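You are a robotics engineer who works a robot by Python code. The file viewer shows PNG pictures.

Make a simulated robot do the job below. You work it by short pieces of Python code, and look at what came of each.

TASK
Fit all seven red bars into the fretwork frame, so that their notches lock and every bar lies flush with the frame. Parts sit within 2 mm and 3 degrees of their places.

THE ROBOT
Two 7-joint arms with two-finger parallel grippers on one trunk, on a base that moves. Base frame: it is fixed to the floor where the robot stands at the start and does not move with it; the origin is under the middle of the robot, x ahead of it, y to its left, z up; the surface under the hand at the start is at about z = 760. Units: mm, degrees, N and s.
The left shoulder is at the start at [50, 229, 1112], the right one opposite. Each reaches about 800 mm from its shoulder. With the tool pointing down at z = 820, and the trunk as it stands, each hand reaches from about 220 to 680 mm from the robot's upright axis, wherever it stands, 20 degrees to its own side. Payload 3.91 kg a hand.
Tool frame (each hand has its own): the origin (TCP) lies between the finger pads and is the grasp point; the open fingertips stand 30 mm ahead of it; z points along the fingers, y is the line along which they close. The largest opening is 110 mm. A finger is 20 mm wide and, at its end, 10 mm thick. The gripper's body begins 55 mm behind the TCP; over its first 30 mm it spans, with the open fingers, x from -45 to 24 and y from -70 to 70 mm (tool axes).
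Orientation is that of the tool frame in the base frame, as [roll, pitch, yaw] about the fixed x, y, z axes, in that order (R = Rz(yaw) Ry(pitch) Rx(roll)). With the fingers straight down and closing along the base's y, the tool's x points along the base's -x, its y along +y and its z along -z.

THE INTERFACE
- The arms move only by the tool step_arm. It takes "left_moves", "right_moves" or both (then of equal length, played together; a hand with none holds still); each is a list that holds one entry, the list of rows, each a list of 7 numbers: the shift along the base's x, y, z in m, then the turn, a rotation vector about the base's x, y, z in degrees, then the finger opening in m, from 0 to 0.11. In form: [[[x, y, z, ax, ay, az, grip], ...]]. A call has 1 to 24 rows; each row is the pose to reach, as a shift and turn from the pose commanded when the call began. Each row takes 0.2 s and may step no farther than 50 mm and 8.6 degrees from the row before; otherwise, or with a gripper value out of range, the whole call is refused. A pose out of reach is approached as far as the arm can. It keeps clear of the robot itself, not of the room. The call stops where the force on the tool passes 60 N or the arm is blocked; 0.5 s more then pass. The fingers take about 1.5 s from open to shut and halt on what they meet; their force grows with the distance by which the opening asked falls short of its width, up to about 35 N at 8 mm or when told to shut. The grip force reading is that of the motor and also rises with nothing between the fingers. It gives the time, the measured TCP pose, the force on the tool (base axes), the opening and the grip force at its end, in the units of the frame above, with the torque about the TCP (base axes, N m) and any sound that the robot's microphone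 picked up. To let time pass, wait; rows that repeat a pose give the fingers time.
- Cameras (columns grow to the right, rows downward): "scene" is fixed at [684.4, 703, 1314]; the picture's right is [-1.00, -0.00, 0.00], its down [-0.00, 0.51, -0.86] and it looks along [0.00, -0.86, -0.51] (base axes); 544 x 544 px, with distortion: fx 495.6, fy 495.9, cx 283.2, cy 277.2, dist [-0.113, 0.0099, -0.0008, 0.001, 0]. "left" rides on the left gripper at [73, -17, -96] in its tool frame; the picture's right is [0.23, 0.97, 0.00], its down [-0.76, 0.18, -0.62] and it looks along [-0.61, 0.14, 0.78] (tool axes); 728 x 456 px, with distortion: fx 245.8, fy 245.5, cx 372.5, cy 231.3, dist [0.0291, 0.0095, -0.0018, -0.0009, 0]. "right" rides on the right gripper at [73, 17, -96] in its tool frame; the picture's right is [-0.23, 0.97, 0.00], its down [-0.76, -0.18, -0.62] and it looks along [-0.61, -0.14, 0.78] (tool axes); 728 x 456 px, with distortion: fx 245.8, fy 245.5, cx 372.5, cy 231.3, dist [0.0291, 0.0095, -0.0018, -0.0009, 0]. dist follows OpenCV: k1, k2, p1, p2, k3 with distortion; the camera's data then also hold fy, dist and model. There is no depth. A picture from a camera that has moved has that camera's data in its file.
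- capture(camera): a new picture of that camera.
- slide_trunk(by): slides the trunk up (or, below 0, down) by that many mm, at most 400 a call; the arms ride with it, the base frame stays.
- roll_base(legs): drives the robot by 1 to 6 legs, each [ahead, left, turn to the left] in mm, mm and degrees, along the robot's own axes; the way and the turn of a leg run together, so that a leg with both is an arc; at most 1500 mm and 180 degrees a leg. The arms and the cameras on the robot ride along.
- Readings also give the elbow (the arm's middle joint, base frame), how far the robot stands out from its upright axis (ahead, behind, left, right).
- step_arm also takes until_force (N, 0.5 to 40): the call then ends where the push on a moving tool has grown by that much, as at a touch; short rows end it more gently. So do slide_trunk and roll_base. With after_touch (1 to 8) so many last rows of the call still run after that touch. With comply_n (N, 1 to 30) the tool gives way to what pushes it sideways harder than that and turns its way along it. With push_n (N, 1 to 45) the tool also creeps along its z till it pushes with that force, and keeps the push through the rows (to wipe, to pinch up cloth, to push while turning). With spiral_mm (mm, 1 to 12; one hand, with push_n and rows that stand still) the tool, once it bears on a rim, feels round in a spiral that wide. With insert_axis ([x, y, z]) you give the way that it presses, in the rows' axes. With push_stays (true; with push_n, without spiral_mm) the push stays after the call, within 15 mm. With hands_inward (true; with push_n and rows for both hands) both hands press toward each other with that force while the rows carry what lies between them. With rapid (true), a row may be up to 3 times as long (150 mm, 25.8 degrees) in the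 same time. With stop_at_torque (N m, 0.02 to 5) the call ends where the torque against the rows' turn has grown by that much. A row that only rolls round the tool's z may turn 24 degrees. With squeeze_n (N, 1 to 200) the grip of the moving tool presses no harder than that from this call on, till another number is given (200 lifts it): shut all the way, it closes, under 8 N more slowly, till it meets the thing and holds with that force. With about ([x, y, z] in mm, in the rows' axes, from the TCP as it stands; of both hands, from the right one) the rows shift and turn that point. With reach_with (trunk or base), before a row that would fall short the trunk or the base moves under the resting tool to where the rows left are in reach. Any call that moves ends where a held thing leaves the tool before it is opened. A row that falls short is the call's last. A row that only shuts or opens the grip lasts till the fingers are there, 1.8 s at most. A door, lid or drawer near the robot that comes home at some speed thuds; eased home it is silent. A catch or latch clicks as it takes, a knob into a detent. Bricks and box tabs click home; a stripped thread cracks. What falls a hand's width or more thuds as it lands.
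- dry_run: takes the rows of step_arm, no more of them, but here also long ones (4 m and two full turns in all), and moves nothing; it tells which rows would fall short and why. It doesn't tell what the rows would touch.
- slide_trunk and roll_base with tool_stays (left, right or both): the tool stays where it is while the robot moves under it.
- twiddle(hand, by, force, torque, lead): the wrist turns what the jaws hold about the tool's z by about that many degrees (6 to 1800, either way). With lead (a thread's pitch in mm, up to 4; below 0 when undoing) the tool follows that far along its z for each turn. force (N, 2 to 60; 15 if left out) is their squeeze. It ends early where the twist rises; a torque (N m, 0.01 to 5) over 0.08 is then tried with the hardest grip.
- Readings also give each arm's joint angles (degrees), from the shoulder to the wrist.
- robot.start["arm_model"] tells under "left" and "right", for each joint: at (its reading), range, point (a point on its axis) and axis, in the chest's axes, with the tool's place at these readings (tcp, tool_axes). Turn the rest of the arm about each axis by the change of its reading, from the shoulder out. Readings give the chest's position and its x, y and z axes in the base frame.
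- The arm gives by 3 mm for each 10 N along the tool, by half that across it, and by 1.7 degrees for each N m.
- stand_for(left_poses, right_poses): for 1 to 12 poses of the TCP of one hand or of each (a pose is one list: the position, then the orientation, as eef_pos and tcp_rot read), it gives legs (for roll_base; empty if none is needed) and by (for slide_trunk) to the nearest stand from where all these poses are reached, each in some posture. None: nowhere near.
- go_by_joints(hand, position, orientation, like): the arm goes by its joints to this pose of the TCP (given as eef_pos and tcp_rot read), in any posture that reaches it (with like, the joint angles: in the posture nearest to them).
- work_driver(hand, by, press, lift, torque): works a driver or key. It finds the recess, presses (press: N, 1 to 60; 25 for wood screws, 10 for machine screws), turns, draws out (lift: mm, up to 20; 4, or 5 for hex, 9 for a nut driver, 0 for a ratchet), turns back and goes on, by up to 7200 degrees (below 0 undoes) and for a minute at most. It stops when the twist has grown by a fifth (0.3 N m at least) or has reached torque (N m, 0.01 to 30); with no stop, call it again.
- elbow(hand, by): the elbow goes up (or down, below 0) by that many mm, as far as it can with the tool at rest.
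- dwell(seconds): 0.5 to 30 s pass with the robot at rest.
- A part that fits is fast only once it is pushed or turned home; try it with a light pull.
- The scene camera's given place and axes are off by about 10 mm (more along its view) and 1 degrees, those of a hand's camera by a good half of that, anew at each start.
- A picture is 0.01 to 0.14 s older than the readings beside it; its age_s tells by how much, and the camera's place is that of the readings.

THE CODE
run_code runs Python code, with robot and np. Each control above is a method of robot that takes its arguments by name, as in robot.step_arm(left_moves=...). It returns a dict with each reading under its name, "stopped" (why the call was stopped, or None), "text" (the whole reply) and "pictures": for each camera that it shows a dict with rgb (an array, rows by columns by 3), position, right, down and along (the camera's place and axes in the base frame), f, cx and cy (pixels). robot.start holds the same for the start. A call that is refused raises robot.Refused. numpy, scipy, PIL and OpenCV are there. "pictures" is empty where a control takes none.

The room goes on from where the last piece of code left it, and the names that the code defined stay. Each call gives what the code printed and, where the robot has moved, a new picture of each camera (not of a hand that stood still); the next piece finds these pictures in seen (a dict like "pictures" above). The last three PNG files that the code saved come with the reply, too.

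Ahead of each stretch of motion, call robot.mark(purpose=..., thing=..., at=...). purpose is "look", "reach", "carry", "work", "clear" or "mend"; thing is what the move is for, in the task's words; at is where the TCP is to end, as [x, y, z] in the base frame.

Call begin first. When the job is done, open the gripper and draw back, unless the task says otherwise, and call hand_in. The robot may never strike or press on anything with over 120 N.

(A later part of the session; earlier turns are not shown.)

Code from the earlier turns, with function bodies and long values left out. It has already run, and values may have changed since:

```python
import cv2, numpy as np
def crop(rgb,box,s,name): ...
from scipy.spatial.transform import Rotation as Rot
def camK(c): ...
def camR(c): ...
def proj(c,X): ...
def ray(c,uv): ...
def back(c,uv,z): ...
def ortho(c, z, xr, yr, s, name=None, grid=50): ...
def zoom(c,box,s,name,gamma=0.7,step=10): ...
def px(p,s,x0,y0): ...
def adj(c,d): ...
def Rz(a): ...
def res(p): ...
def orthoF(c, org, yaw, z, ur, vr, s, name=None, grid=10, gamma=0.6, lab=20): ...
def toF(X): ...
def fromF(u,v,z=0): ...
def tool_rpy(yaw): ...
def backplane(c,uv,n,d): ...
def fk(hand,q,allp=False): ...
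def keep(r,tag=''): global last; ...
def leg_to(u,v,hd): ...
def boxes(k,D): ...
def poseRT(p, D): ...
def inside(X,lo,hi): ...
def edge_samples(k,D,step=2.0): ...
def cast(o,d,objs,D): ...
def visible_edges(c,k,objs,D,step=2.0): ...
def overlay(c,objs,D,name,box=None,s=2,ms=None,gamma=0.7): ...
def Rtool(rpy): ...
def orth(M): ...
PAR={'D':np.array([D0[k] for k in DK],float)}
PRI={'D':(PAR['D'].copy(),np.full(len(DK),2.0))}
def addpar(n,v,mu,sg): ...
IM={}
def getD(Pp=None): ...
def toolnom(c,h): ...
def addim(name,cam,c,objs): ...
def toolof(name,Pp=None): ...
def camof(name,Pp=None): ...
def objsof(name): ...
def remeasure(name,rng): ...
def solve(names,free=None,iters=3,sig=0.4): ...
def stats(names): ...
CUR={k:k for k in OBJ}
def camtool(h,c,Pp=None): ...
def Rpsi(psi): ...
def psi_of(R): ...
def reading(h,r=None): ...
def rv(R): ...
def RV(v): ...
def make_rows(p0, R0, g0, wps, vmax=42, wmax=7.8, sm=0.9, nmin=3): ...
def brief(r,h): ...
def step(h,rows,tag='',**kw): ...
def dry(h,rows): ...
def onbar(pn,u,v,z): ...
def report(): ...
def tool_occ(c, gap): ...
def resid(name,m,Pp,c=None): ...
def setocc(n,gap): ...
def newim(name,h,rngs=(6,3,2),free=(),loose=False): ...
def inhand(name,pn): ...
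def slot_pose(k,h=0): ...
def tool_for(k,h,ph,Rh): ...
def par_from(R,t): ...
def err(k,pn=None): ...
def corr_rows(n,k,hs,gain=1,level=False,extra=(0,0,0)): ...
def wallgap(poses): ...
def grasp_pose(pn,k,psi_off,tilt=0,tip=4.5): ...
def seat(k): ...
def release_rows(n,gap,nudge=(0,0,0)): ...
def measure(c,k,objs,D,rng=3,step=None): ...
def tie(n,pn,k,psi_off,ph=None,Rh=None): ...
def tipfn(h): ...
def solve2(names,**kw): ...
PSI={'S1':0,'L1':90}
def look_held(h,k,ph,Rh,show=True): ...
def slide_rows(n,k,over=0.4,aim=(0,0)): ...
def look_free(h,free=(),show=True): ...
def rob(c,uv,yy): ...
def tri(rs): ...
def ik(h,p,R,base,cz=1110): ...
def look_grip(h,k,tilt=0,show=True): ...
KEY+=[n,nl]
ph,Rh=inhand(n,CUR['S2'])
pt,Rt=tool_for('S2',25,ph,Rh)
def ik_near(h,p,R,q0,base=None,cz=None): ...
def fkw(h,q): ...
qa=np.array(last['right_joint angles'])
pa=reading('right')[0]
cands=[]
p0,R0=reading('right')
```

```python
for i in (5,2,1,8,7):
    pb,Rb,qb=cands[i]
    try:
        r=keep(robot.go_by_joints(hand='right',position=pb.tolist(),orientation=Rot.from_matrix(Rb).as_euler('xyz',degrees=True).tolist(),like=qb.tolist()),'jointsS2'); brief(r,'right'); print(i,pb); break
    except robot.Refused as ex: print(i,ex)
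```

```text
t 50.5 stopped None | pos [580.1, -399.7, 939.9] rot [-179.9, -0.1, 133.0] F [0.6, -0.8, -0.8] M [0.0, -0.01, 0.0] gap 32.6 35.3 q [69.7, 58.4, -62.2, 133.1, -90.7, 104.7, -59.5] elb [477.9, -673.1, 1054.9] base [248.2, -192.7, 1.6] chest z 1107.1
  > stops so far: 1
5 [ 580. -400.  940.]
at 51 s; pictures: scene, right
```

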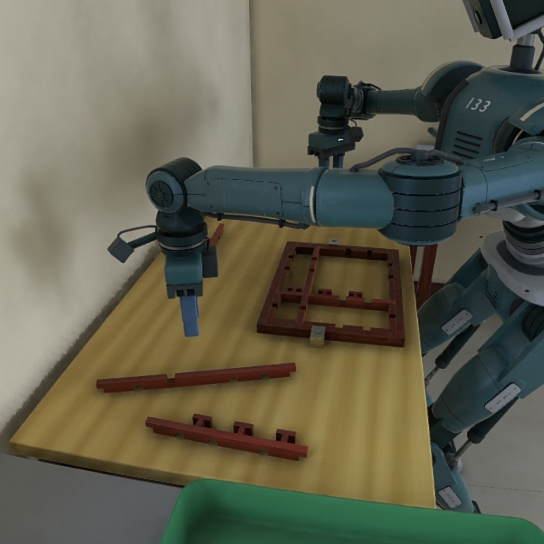

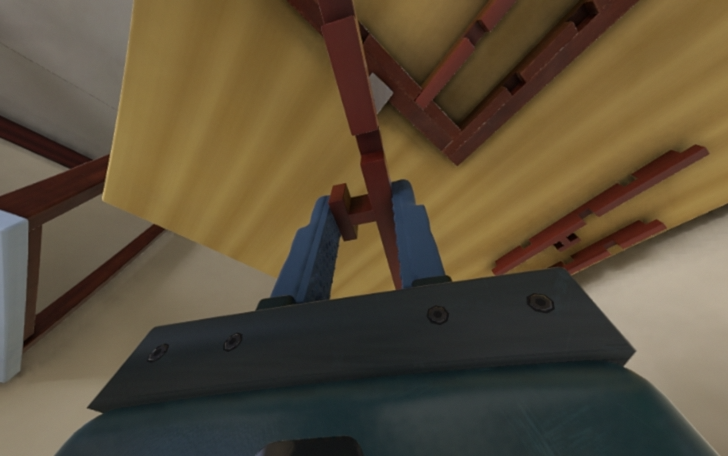

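```python
n=look_held('right','S2',ph,Rh,show=False); KEY+=[n]
p0,R0=toolof(n); pt,Rt=tool_for('S2',25,ph,Rh)
def soft_end(rows,p0,pt):
    a=np.array(rows[-1]); b=a.copy(); b[:3]=(pt-p0)/1000; return rows+[b.tolist()]
rows,poses=make_rows(p0,R0,0,[(pt+[0,0,35],Rt,0),(pt+[0,0,3],Rt,0)],vmax=32,sm=0.6); rows=soft_end(rows,p0,pt)
d=robot.dry_run(right_moves=[rows])['text']; print(d)
if 'every row' in d: r=step('right',rows,'carryS2')
```

```text
reading-cam [ 0.88  0.77  0.81 -0.05  0.07 -0.14]
r31 [ 0.77  0.65 -0.06 -0.    0.03 -0.03] F:336/0.36 S2:228/0.21 S3:759/0.20 L1:145/0.53 L2:292/0.28
r31 [ 0.74  0.65 -0.05 -0.    0.03 -0.04] F:338/0.36 S2:242/0.24 S3:759/0.20 L1:135/0.48 L2:275/0.24
sr31 [ 8.65  1.2  -7.52 -0.14  0.08 -0.24] F:1218/0.16 S1:241/0.15 S3:105/0.16 S4:499/0.15 L1:136/0.21 L3:503/0.14
tool [ 579.96 -399.82  939.04] in hand [19.53 10.94 36.76] [-0.06 -0.24  0.11] was [19.5  11.   37.02]
ERR uvz, rot [ 29.56 -93.19 145.05] [ -0.01  -0.14 -37.25] sd [0.09 0.12 0.04 0.23 0.16 0.18]
every row is in reach
t 52.6 stopped None | pos [580.7, -295.9, 820.1] rot [180.0, 0.0, 169.8] F [0.6, -0.6, -0.7] M [-0.04, 0.02, -0.03] gap 32.6 35.4 q [60.8, 38.0, -79.2, 124.4, -113.3, 96.1, -85.4] elb [530.0, -593.2, 986.6] base [248.2, -192.7, 1.6] chest z 1107.1
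  > right joints allow a turn about the tool's z of: [270.0, -90.0]
  > stops so far: 1
at 53 s; pictures: scene, right
```

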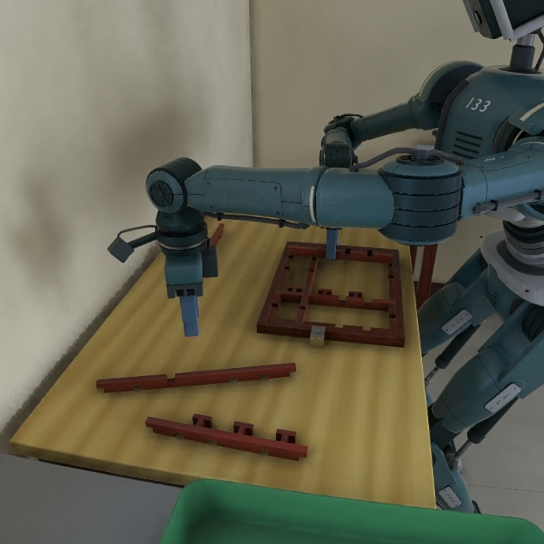

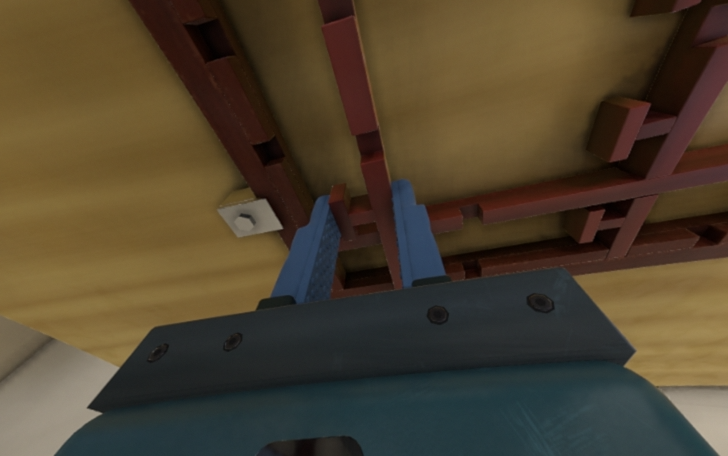

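```python
n=look_held('right','S2',ph,Rh); KEY+=[n,'s'+n]; sd=solve2(KEY,iters=2); print(PAR['he_right'],err('S1'),err('L1'),err('S2')); stats([n]); ph,Rh=inhand(n,CUR['S2'])
```

```text
reading-cam [ 1.43 -0.39  0.7  -0.17 -0.01 -0.14]
r32 [ 0.4  -0.26  0.13 -0.04  0.06 -0.09] F:330/0.18 S1:375/0.33 S2:234/0.34 L1:302/0.51
r32 [ 0.4  -0.27  0.12 -0.05  0.05 -0.09] F:328/0.19 S1:378/0.31 S2:214/0.39 L1:300/0.52
sr32 [ 8.65  1.2  -7.52 -0.14  0.08 -0.24] F:988/0.18 S1:235/0.15 S2:92/0.14 S3:127/0.18 S4:498/0.16 L1:124/0.24 L3:508/0.14
tool [ 579.67 -295.77  819.52] in hand [19.51 10.87 36.87] [ 0.14 -0.27  0.12] was [19.5  11.   37.02]
ERR uvz, rot [ 1.2  -0.14 25.44] [-0.02 -0.2  -0.52] sd [0.07 0.1  0.05 0.12 0.27 0.16]
[0.17 5.8  2.03 0.29 0.46 0.23] (array([ 0.4 , -0.19, -0.01]), array([0.03, 0.  , 0.09])) (array([ 0.22, -0.43,  0.  ]), array([-0.  , -0.01,  0.05])) (array([ 1.2 , -0.23, 25.46]), array([-0.03, -0.21, -0.52]))
r32 [ 0.41 -0.37  0.36 -0.06  0.03 -0.1 ] F:328/0.19 S1:378/0.30 S2:214/0.36 L1:300/0.47
at 53 s; pictures: a.png, b.png
```

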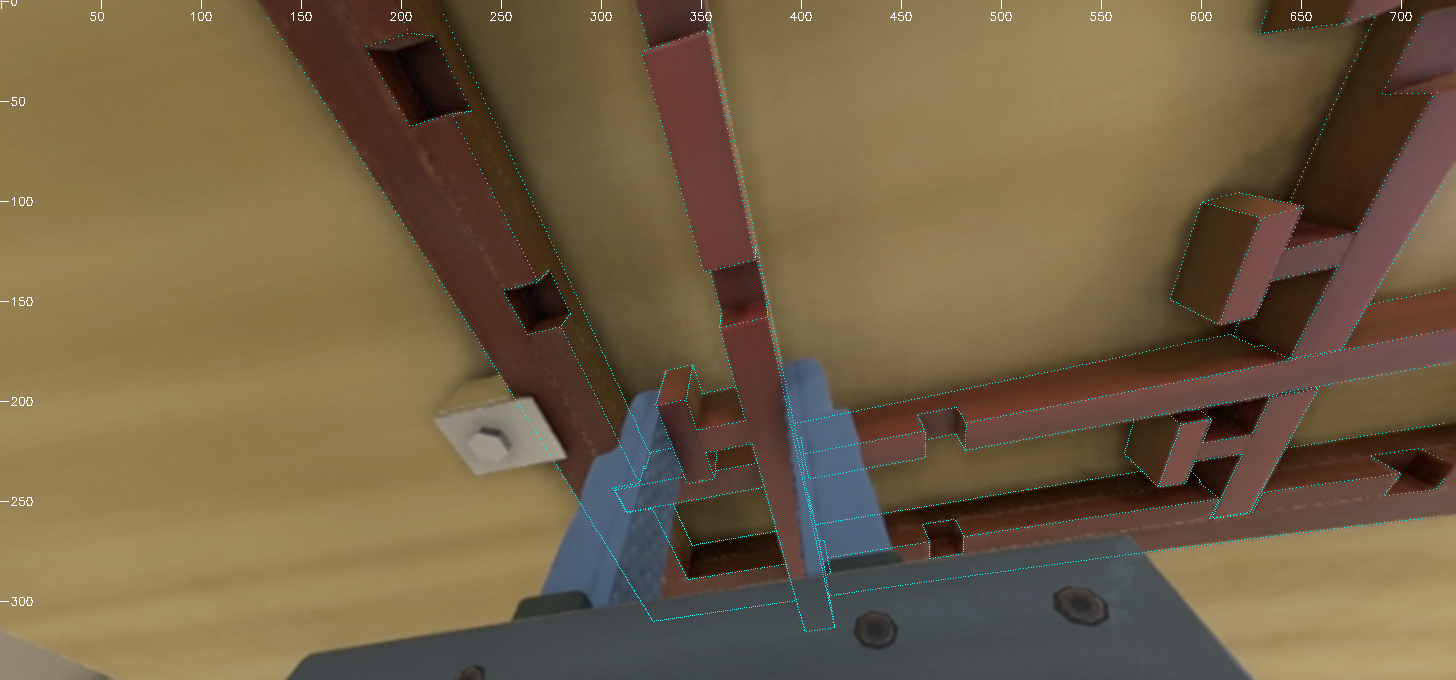

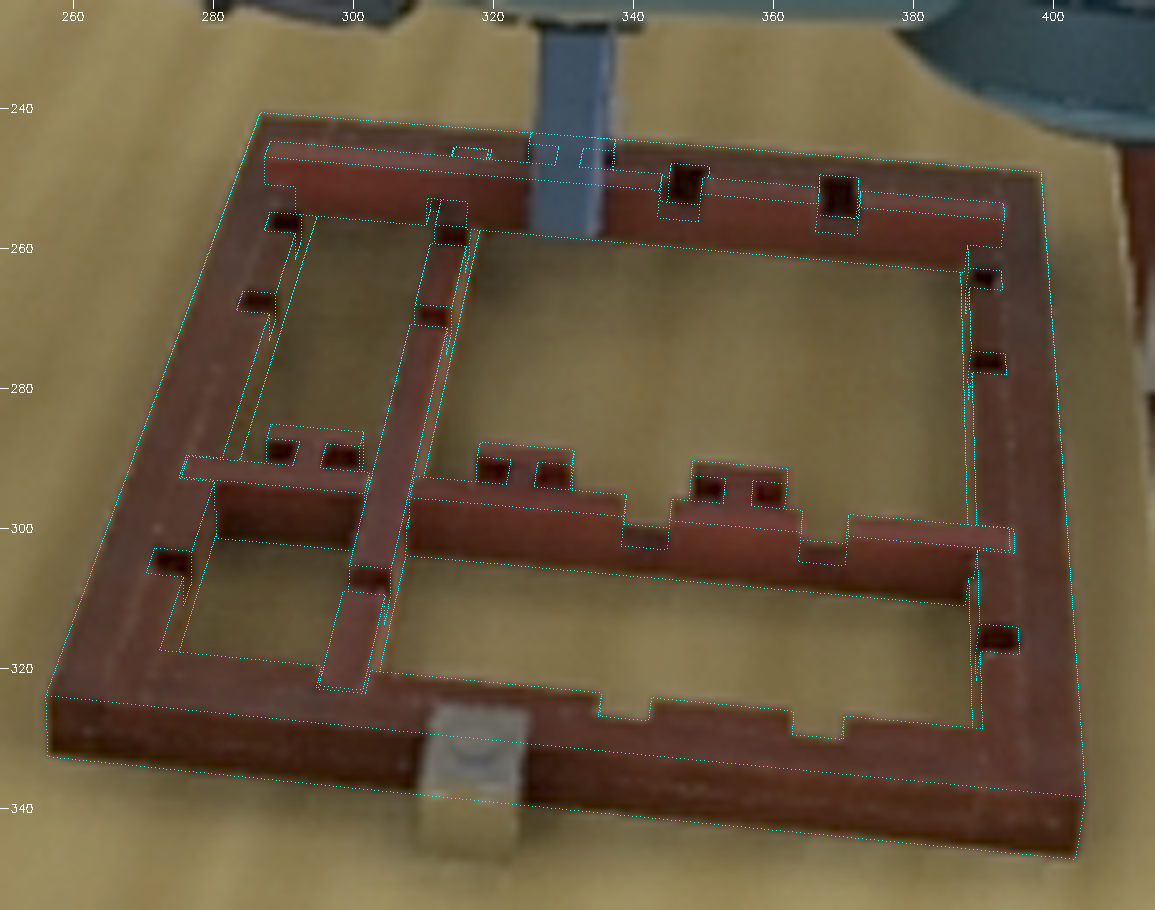

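```python
rows=corr_rows(n,'S2',[23,19,15,13],gain=0.8,extra=(0.0,-0.15,0)); print(np.array(rows[-1])*[1e3,1e3,1e3,1,1,1,1])
r=step('right',rows,'lowS2',until_force=6)
```

```text
[ -0.84   0.32 -12.46   0.     0.     0.42   0.  ]
t 53.8 stopped None | pos [578.0, -294.2, 807.5] rot [179.7, -0.1, 170.3] F [0.8, 1.8, -0.6] M [0.05, -0.03, -0.21] gap 32.6 34.9 q [59.5, 38.1, -80.4, 123.8, -115.1, 94.6, -86.2] elb [529.8, -592.0, 979.5] base [248.2, -192.7, 1.6] chest z 1107.1
  > right joints allow a turn about the tool's z of: [270.0, -90.0]
  > stops so far: 1
at 54 s; pictures: scene, right
```

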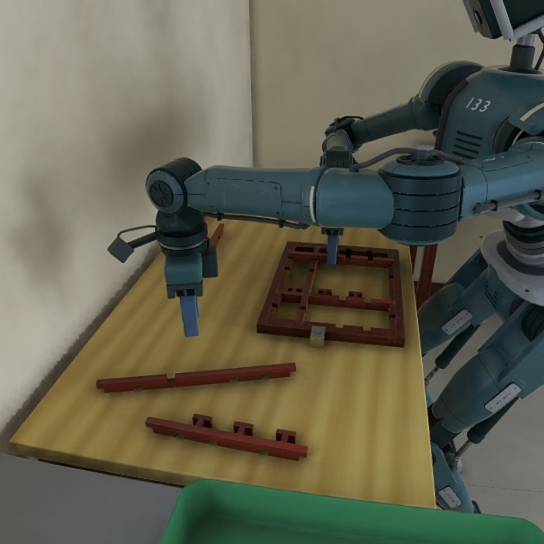

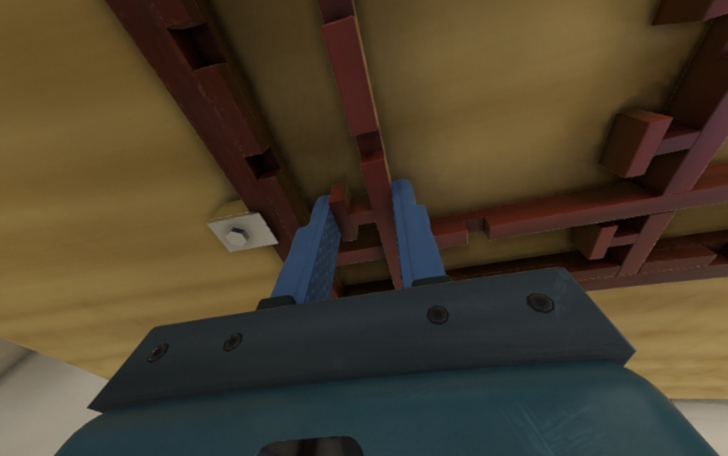

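```python
n=look_held('right','S2',ph,Rh,show=False)
```

```text
reading-cam [-0.8   0.83  0.67 -0.01 -0.04 -0.15]
r33 [-1.34 -0.47 -0.12 -0.02  0.05 -0.12] F:272/0.20 S1:331/0.32 S2:170/0.39 L1:300/0.58
r33 [-1.34 -0.46 -0.11 -0.02  0.05 -0.12] F:272/0.20 S1:332/0.33 S2:153/0.38 L1:300/0.59
sr33 [ 8.54  1.15 -7.47 -0.14  0.08 -0.23] F:1060/0.17 S1:237/0.15 S2:74/0.29 S3:120/0.21 S4:498/0.15 L1:95/0.16 L3:507/0.13
tool [ 577.46 -295.5   806.71] in hand [19.53 11.03 36.88] [ 0.04 -0.14  0.11] was [19.5  10.95 36.94]
ERR uvz, rot [-1.27 -0.21 12.56] [ 0.25  0.05 -0.03] sd [0.07 0.08 0.05 0.14 0.2  0.2 ]
at 54 s; pictures: none, as the robot has not moved
```

```python
rows=slide_rows(n,'S2',over=0.2,aim=(-0.1,-0.1))
r=step('right',rows,'inS2',until_force=12)
```

```text
t 55.9 stopped stopped in row 7 (right hand): the force on the tool changed by as much as was asked; the commanded pose now lies on the row's line, as far along as the tool got | pos [579.1, -295.5, 798.4] rot [179.8, -0.2, 170.7] F [0.5, 0.2, 0.4] M [-0.02, -0.12, -0.05] gap 32.6 34.7 q [58.9, 38.2, -81.1, 122.8, -115.9, 93.5, -87.4] elb [526.8, -593.4, 977.8] base [248.2, -192.7, 1.6] chest z 1107.0
  > right joints allow a turn about the tool's z of: [270.0, -90.0]
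  > stops so far: 1
  > stopped in row 7 (right hand): the force on the tool changed by as much as was asked; the commanded pose now lies on the row's line, as far along as the tool got
at 56 s; pictures: scene, right
```

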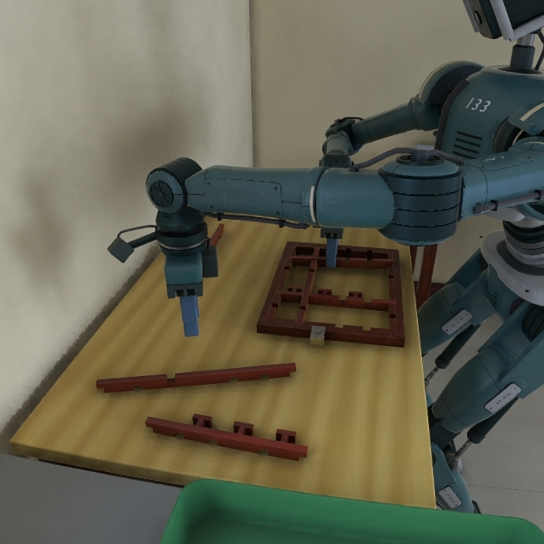

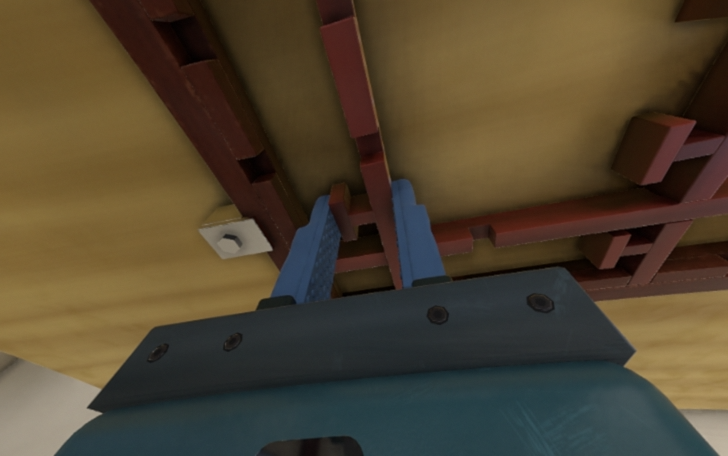

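```python
n=look_held('right','S2',ph,Rh,show=False)
```

```text
reading-cam [ 0.04  0.98 -0.05 -0.04 -0.18 -0.12]
r34 [-0.31  0.49 -0.04 -0.12  0.04 -0.12] F:203/0.22 S1:291/0.37 S2:212/0.24 L1:313/0.77
r34 [-0.3   0.49 -0.05 -0.11  0.05 -0.12] F:201/0.22 S1:295/0.38 S2:136/0.31 L1:310/0.77
sr34 [ 8.54  1.15 -7.47 -0.14  0.08 -0.23] F:1057/0.16 S1:236/0.16 S2:86/0.85 S3:123/0.17 S4:496/0.15 L1:124/0.41 L3:503/0.14
tool [ 578.75 -295.99  798.4 ] in hand [19.61 11.01 36.43] [-0.03  1.1   0.05] was [19.5  10.95 36.94]
ERR uvz, rot [-0.19 -0.74  4.74] [0.13 1.51 0.39] sd [0.08 0.07 0.05 0.13 0.16 0.21]
at 56 s; pictures: none, as the robot has not moved
```

```python
def refit(n,k):
    pn=CUR[k]
    for i in range(3):
        a,b=inhand(n,pn); tie(n,pn,k,PSI[k],a,b); PRI[pn]=(PAR[pn].copy(),PRI[pn][1])
        for q in (n,'s'+n): remeasure(q,2)
        solve2([n,'s'+n],free=[pn,IM[n]['pn']]+[v for v in CUR.values() if v.endswith('p')])
    stats([n,'s'+n]); a,b=inhand(n,pn); print('in hand',a,rv(b@Rpsi(PSI[k]))); ends_(k); print({q:(err(q)[0][:2],err(q)[1][2].round(2)) for q in CUR if CUR[q].endswith('p')}); return a,b
def ends_(k):
    e,w=err(k); L=np.array([113,0,10] if k[0]=='S' else [0,155,10]); M=L*[-1,-1,1]; print(k,'ERR',e,w,'+end',e+np.cross(np.radians(w),L),'-end',e+np.cross(np.radians(w),M))
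ph,Rh=refit(n,'S2'); overlay(camof('s'+n),objsof('s'+n),getD(),'a.png',(270,235,410,300),9); zoom(seen['scene'],(270,235,410,300),9,'b.png');
```

```text
r34 [-0.4   0.51 -0.08 -0.03  0.03 -0.03] F:207/0.20 S1:305/0.34 S2:144/0.30 L1:307/0.57
sr34 [ 8.54  1.15 -7.47 -0.14  0.08 -0.23] F:1060/0.16 S1:237/0.17 S2:93/0.27 S3:117/0.16 S4:499/0.15 L1:124/0.28 L3:503/0.14
in hand [19.9  11.02 36.13] [-0.04  1.96  0.1 ]
S2 ERR [-0.59 -0.71  5.03] [0.21 2.37 0.43] +end [-0.18  0.11  0.36] -end [-0.18 -1.61  9.7 ]
{'S1': (array([ 0.2 , -0.17]), np.float64(0.33)), 'L1': (array([-0.1 ,  0.17]), np.float64(-0.02))}
at 56 s; pictures: a.png, b.png
```

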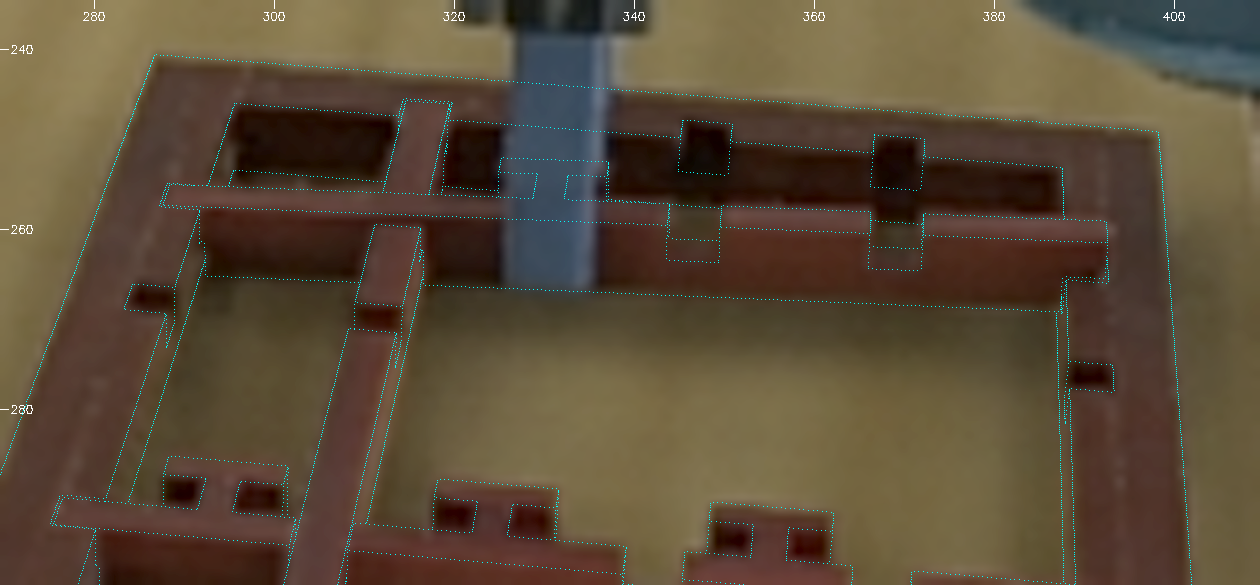

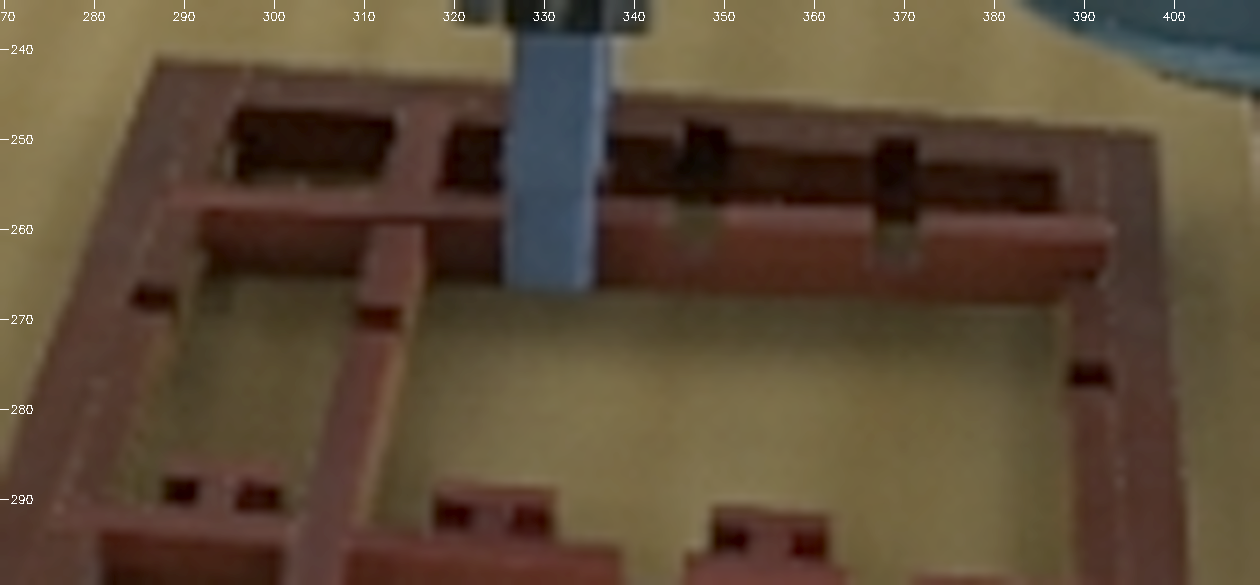

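```python
robot.mark(purpose='work',thing='red bar 3 (short, one notch down)',at=[579,-295,794])
rows=corr_rows(n,'S2',[4.8],gain=0.6)+corr_rows(n,'S2',[4.3,3.3],extra=(-0.3,0.2,-0.12))+corr_rows(n,'S2',[1.5,-0.5,-3],extra=(-0.1,0.1,-0.05))
r=step('right',rows,'in2S2')
```

```text
t 57.2 stopped None | pos [580.0, -295.5, 793.5] rot [179.8, 0.5, 170.2] F [-2.4, -1.7, 12.2] M [-0.17, -0.19, 0.0] gap 32.6 35.9 q [58.4, 37.9, -81.7, 122.6, -117.5, 93.2, -86.6] elb [526.6, -591.9, 977.6] base [248.2, -192.7, 1.6] chest z 1108.1
  > right joints allow a turn about the tool's z of: [270.0, -90.0]
  > stops so far: 1
at 57 s; pictures: scene, right
```

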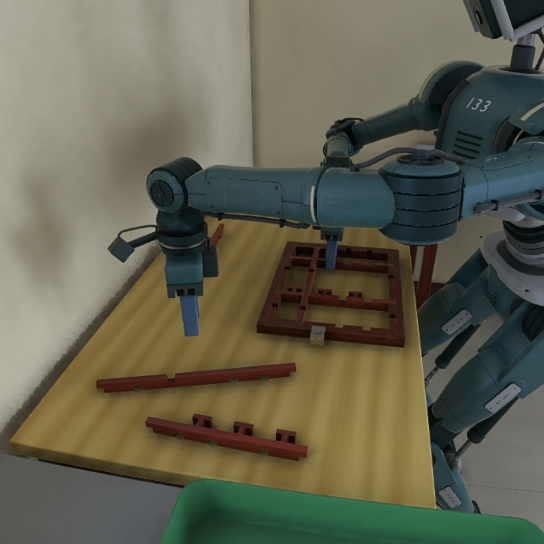

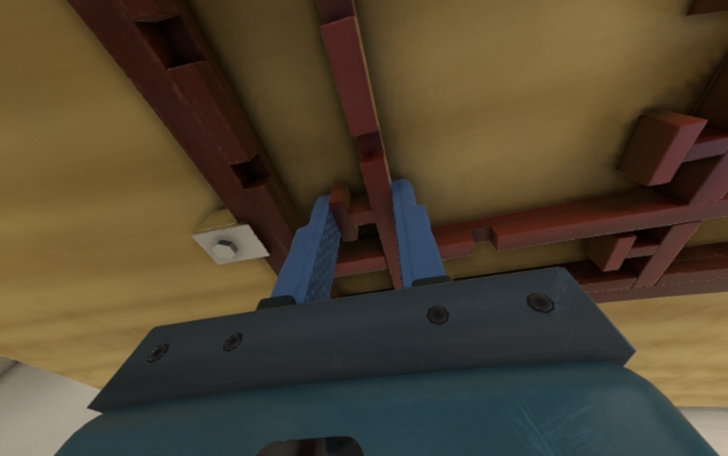

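```python
def fresh(h):
    seen[h]=robot.capture(camera=h)['pictures'][h]
fresh('right'); n=look_held('right','S2',ph,Rpsi(0).T,show=False); ph,Rh=refit(n,'S2')
```

```text
reading-cam [ 1.03 -0.23 -0.25 -0.05 -0.09 -0.02]
r35 [-0.    0.23  0.19 -0.    0.03  0.04] F:212/0.18 S1:297/0.38 S2:112/0.29 L1:281/0.54
r35 [ 0.    0.23  0.18 -0.    0.03  0.04] F:213/0.19 S1:298/0.37 S2:119/0.32 L1:283/0.54
sr35 [ 8.54  1.15 -7.47 -0.14  0.08 -0.23] F:1065/0.16 S1:241/0.17 S2:106/0.13 S3:114/0.14 S4:497/0.14 L1:130/0.17 L3:507/0.13
tool [ 578.97 -295.04  793.93] in hand [19.6  11.04 36.53] [-0.04  0.28  0.15] was [19.9  11.02 36.13]
ERR uvz, rot [ 0.46  0.5  -0.08] [ 0.28 -0.09 -0.14] sd [0.07 0.07 0.05 0.13 0.16 0.17]
r35 [ 0.01  0.34  0.28 -0.04  0.02  0.04] F:216/0.21 S1:299/0.35 S2:109/0.30 L1:284/0.53
sr35 [ 8.54  1.15 -7.47 -0.14  0.08 -0.23] F:1071/0.16 S1:238/0.17 S2:106/0.12 S3:111/0.14 S4:499/0.14 L1:131/0.18 L3:507/0.13
in hand [19.63 11.03 36.68] [-0.13  0.39  0.15]
S2 ERR [ 0.43  0.58 -0.14] [ 0.33 -0.   -0.14] +end [ 0.43  0.24 -0.13] -end [ 0.43  0.8  -0.15]
{'S1': (array([ 0.14, -0.11]), np.float64(0.36)), 'L1': (array([0.01, 0.41]), np.float64(0.01))}
at 57 s; pictures: none, as the robot has not moved
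```

```python
pg,Rg=grasp_pose('L2','L2',-90,14,9.0)
p0,R0=toolof(n); r1,d=release_rows(n,46,(-0.6,-0.5,3.0)); hov=pg-55*Rg[:,2]
r2,poses=make_rows(p0,R0,46,[(p0+[0,0,60],R0,46),(hov,Rg,28),(pg-8*Rg[:,2],Rg,28)],sm=0.55); r2=soft_end(r2,p0,pg)
print(len(r2),wallgap(poses),wallgap([(pg,Rg)]),[((p-pg)@Rg).round().tolist() for p,_ in poses[-5:]])
dd=robot.dry_run(right_moves=[r2])['text']; print(dd)
if 'every row' in dd:
    robot.mark(purpose='clear',thing='red bar 3 (short, one notch down)',at=p0.tolist())
    r=step('right',r1,'relS2'); seat('S2')
    robot.mark(purpose='reach',thing='red bar 4 (long, two notches down)',at=pg.tolist())
    r=step('right',r2,'toL2'); print(pg)
```

```text
17 24.96523827207875 23.030045420880924 [[22.0, -58.0, -70.0], [11.0, -29.0, -62.0], [2.0, -6.0, -47.0], [0.0, -1.0, -23.0], [-0.0, 0.0, -8.0]]
every row is in reach
t 57.9 stopped None | pos [579.0, -295.1, 793.2] rot [180.0, 0.1, 170.1] F [0.2, -0.1, 0.9] M [-0.03, -0.01, 0.02] gap 45.8 0.0 q [58.4, 37.8, -81.7, 122.5, -117.1, 93.3, -86.7] elb [526.3, -592.3, 976.5] base [248.3, -192.7, 1.6] chest z 1107.6
  > right joints allow a turn about the tool's z of: [270.0, -90.0]
  > stops so far: 1
t 61.6 stopped None | pos [921.6, -476.1, 796.7] rot [166.1, -0.6, 80.8] F [-0.5, -0.9, -0.6] M [0.0, 0.02, 0.01] gap 29.7 0.1 q [69.7, 23.6, -65.6, 38.3, -118.8, 71.9, -66.4] elb [579.8, -525.8, 1014.8] base [248.2, -192.7, 1.6] chest z 1107.7
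  > right joints allow a turn about the tool's z of: [250.0, -100.0]
  > stops so far: 1
[ 921.17 -476.93  795.49]
at 62 s; pictures: scene, right
```

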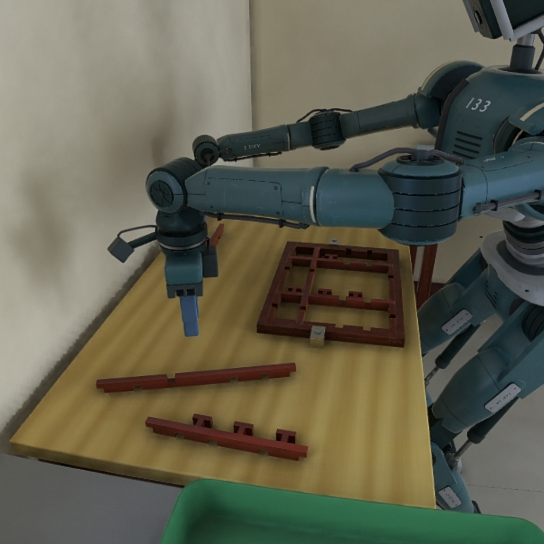

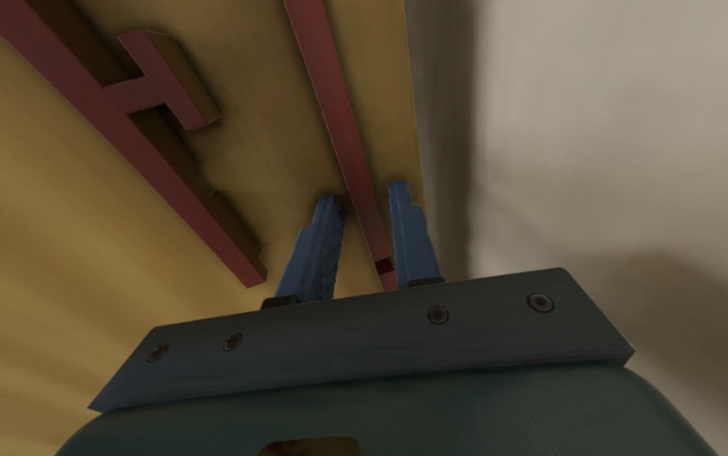

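```python
n0=look_free('right',free=['S2p'],show=False); KEY+=[n0]; a0,b0=inhand(n0,'L2'); print(toolof(n0)[0],a0,rv(b0@Rpsi(-90)),err('S2'))
r=step('right',[[0,0,-0.0015,0,0,0,0.02],[0,0,-0.0015,0,0,0,0.0]],'gripL2')
```

```text
reading-cam [-0.37  0.71  2.74 -0.06  0.12 -0.23]
r36 [-1.09  0.32  0.69 -0.03  0.16 -0.13] S3:275/0.57 L2:165/0.53
r36 [-1.1   0.32  0.68 -0.03  0.16 -0.12] S3:275/0.57 L2:166/0.53
sr36 [ 8.54  1.15 -7.47 -0.14  0.08 -0.23] F:1100/0.16 S1:244/0.17 S2:122/0.12 S3:115/0.17 S4:499/0.16 L1:121/0.21 L3:507/0.13
[ 920.87 -476.48  794.64] [-0.78 -2.49 37.76] [13.86 -0.6  -0.25] (array([ 0.47,  0.85, -0.01]), array([ 0.01, -0.  , -0.2 ]))
t 62.3 stopped None | pos [920.2, -477.1, 794.8] rot [166.0, -0.5, 81.0] F [-0.4, -0.3, 2.9] M [-0.02, 0.01, 0.01] gap 10.9 34.9 q [69.6, 23.5, -65.7, 38.2, -118.9, 71.7, -66.4] elb [580.1, -523.7, 1012.3] base [248.2, -192.7, 1.6] chest z 1107.7
  > right joints allow a turn about the tool's z of: [250.0, -100.0]
  > stops so far: 1
at 62 s; pictures: scene, right
```

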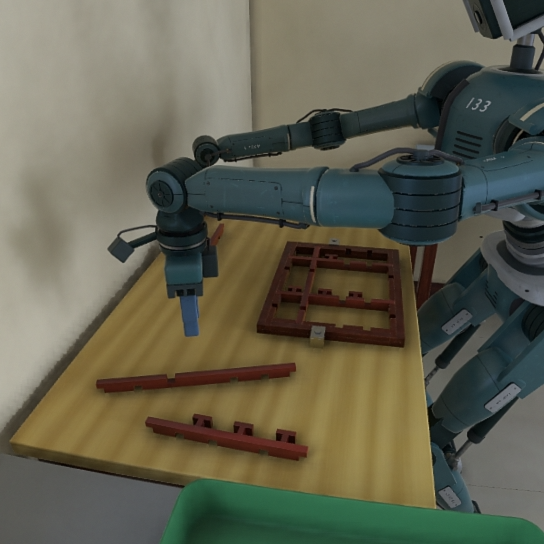

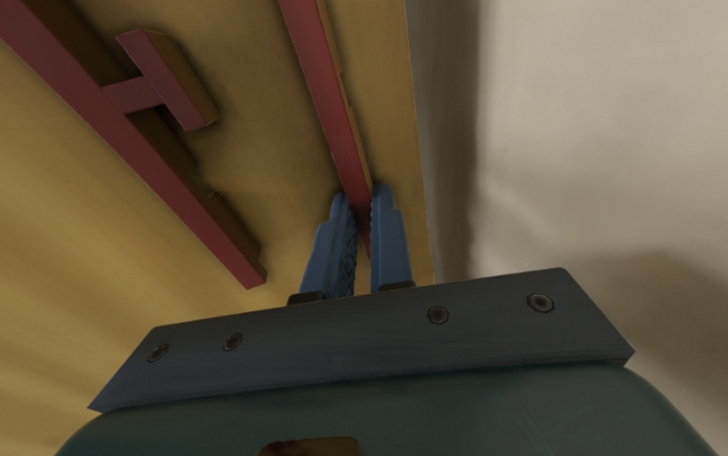

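```python
fresh('right'); n,ph,Rh=look_grip('right','L2',14); overlay(camof(n),objsof(n),getD(),'b.png',(260,0,460,310),4,IM[n]['ms']);
```

```text
reading-cam [-0.49 -0.13  1.95 -0.01  0.14  0.01]
r37 [ 0.46  0.49  1.2   0.14  0.19 -0.01] S3:335/0.42 L2:146/0.11
r37 [0.52 0.48 1.31 0.13 0.18 0.  ] S3:334/0.42 L2:145/0.13
sr37 [ 8.54  1.15 -7.47 -0.14  0.08 -0.23] F:1097/0.16 S1:244/0.16 S2:121/0.13 S3:121/0.15 S4:497/0.15 L1:124/0.20 L3:507/0.14
tool [ 921.21 -476.49  794.16] in hand [-0.55  0.07 36.51] [ 0.36 -0.66 -0.01]
at 62 s; pictures: a.png, b.png
```

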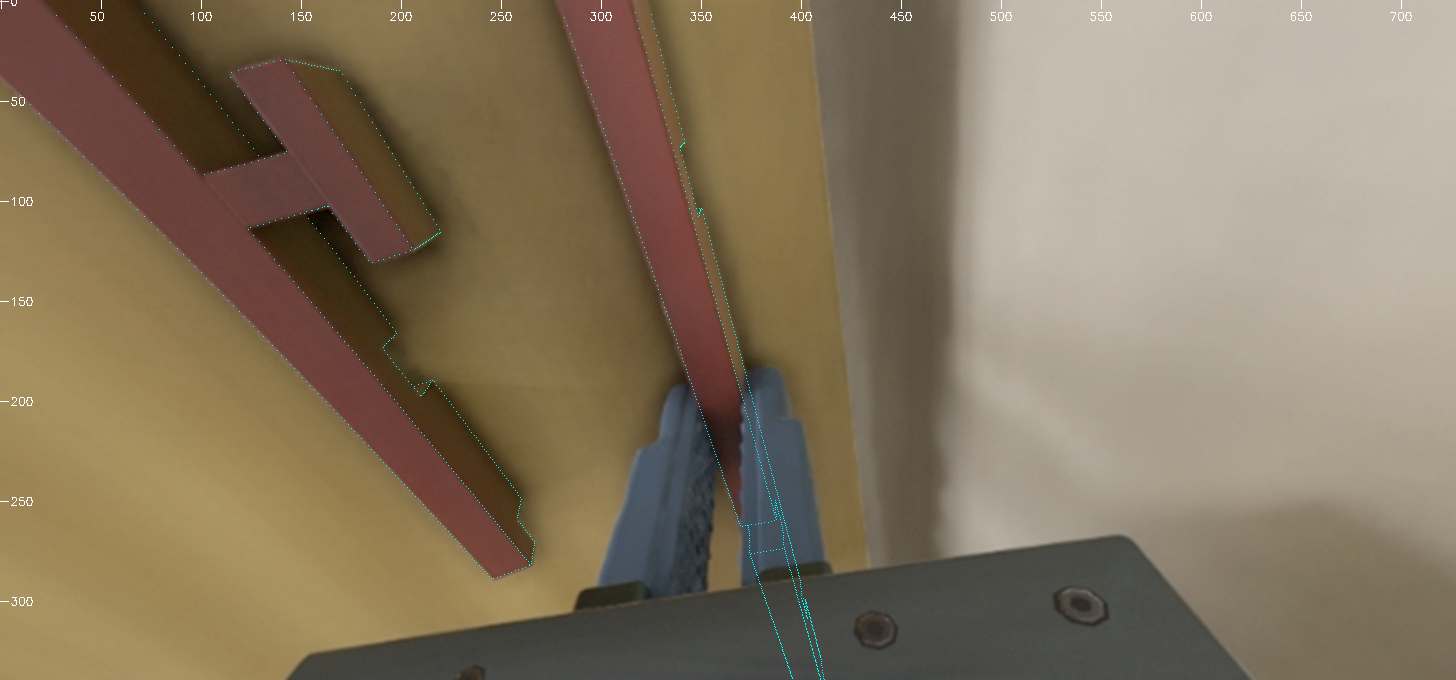

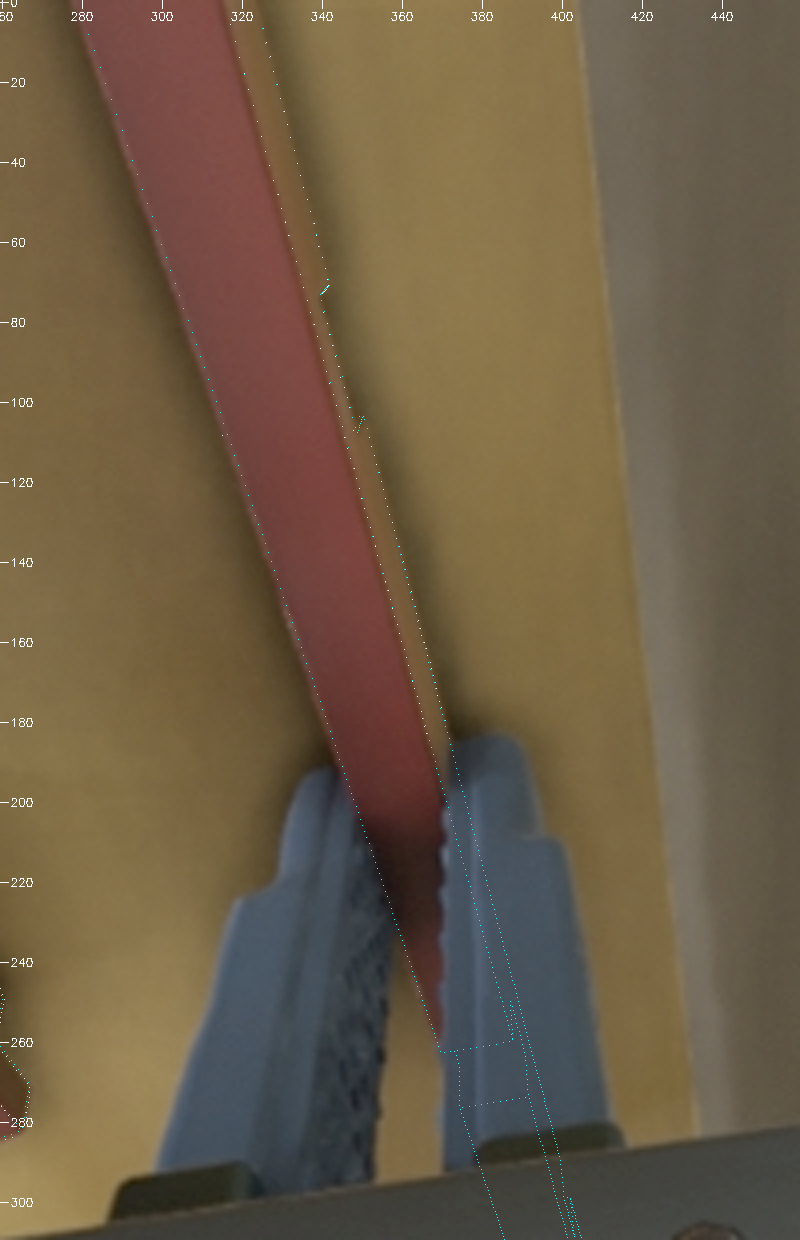

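```python
KEY+=[n]; ph=ph.copy(); ph[0]=-0.6
p0,R0=toolof(n); pt,Rt=tool_for('L2',25,ph,Rh)
rows,poses=make_rows(p0,R0,0,[(p0-55*R0[:,2],R0,0),(pt+[0,0,32],Rt,0),(pt+[0,0,3],Rt,0)],vmax=35,sm=0.55); rows=soft_end(rows,p0,pt); print(len(rows),pt,wallgap(poses)); print([(p[0]-p0).round().tolist() for p in poses[:5]])
d=robot.dry_run(right_moves=[rows])['text']; print(d)
if 'every row' in d:
    robot.mark(purpose='carry',thing='red bar 4 (long, two notches down)',at=tool_for('L2',0,ph,Rh)[0].tolist())
    r=step('right',rows,'carryL2')
```

```text
20 [ 512.1  -175.1   818.89] 26.117551035381894
[[-3.0, 0.0, 12.0], [-10.0, 2.0, 35.0], [-27.0, 12.0, 51.0], [-53.0, 32.0, 54.0], [-80.0, 52.0, 54.0]]
every row is in reach
t 66.8 stopped None | pos [511.7, -174.5, 819.0] rot [179.4, -0.6, 80.4] F [0.1, -0.3, -0.5] M [-0.02, 0.01, -0.02] gap 10.8 34.9 q [67.3, 13.3, -91.6, 120.9, -113.4, 95.0, 27.9] elb [583.4, -464.8, 989.9] base [248.2, -192.7, 1.6] chest z 1107.7
  > right joints allow a turn about the tool's z of: [150.0, -200.0]
  > stops so far: 1
at 67 s; pictures: scene, right
```

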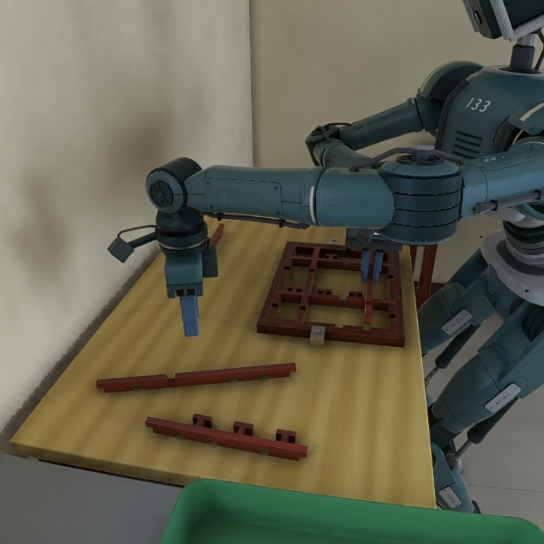

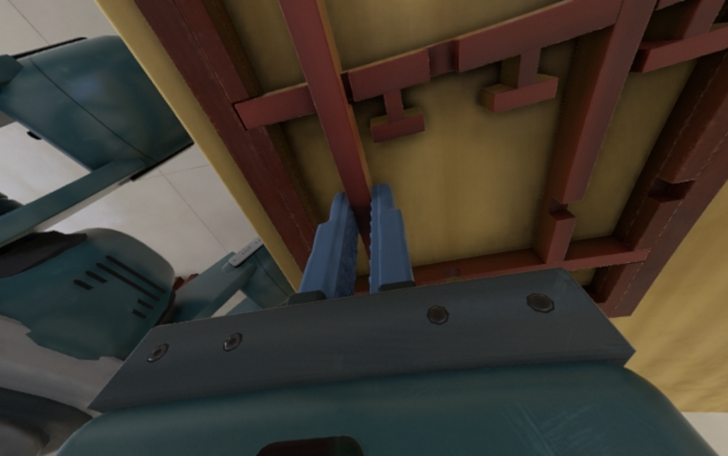

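```python
EP=[0]
def epoch(keys):
    EP[0]+=1
    for k in keys:
        p=PAR[CUR[k]].copy(); p[3:]=0; mu=par_from(*slot_pose(k)); p[2]=mu[2]+(p[2]-mu[2]+180)%360-180; pn='%s_%dp'%(k,EP[0]); addpar(pn,p,mu,[.7,.7,.25,.03,.03,.03]); CUR[k]=pn
epoch(['S1','L1','S2'])
n=look_held('right','L2',ph,Rh,show=False)
def refit2(n,k):
    for i in range(2):
        for q in (n,'s'+n): remeasure(q,1.75)
        solve2([n,'s'+n],free=[CUR[k],IM[n]['pn']]+[v for v in CUR.values() if v.endswith('p')])
    stats([n,'s'+n]); a,b=inhand(n,CUR[k]); print('in hand',a,rv(b@Rpsi(PSI[k]))); ends_(k); print({q:(err(q)[0][:2],err(q)[1][2].round(2)) for q in CUR if CUR[q].endswith('p')}); return a,b
refit2(n,'L2'); overlay(camof(n),objsof(n),getD(),'a.png',(120,0,728,340),2); overlay(camof('s'+n),objsof('s'+n),getD(),'b.png',(250,225,415,355),7);
```

```text
reading-cam [ 0.23  0.18 -0.02 -0.29  0.01  0.06]
r38 [ 0.1  -0.17 -0.61  0.07 -0.08  0.12] F:339/0.28 S1:414/0.38 S2:190/0.39 L1:278/0.51 L2:128/0.20
r38 [ 0.11 -0.18 -0.61  0.07 -0.08  0.12] F:336/0.27 S1:415/0.38 S2:187/0.38 L1:278/0.51 L2:135/0.26
sr38 [ 8.54  1.15 -7.47 -0.14  0.08 -0.23] F:950/0.16 S1:200/0.16 S2:83/0.13 S3:129/0.16 S4:494/0.15 L1:152/0.17 L2:144/0.56 L3:505/0.14
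tool [ 511.58 -174.86  818.41] in hand [-0.63  0.06 36.3 ] [ 0.21 -0.42  0.07] was [-0.6   0.07 36.51]
ERR uvz, rot [-0.39  0.33 24.73] [ 0.55 -0.42  0.12] sd [0.09 0.24 0.06 0.27 0.25 0.18]
r38 [ 0.13  0.18 -0.5  -0.02 -0.04 -0.02] F:335/0.17 S1:405/0.29 S2:187/0.13 L1:284/0.34 L2:139/0.27
sr38 [ 8.54  1.15 -7.47 -0.14  0.08 -0.23] F:949/0.16 S1:201/0.14 S2:84/0.13 S3:129/0.16 S4:494/0.15 L1:155/0.17 L2:164/0.49 L3:505/0.14
in hand [-0.7   0.06 36.3 ] [ 0.22 -0.39  0.07]
L2 ERR [-0.44  0.55 24.84] [ 0.49 -0.39 -0.02] +end [-0.44  0.47 26.16] -end [-0.57  0.47 23.52]
{'S1': (array([ 0.31, -0.04]), np.float64(0.08)), 'S2': (array([0.63, 0.56]), np.float64(-0.01)), 'L1': (array([-0.06,  0.  ]), np.float64(-0.04))}
at 67 s; pictures: a.png, b.png
```

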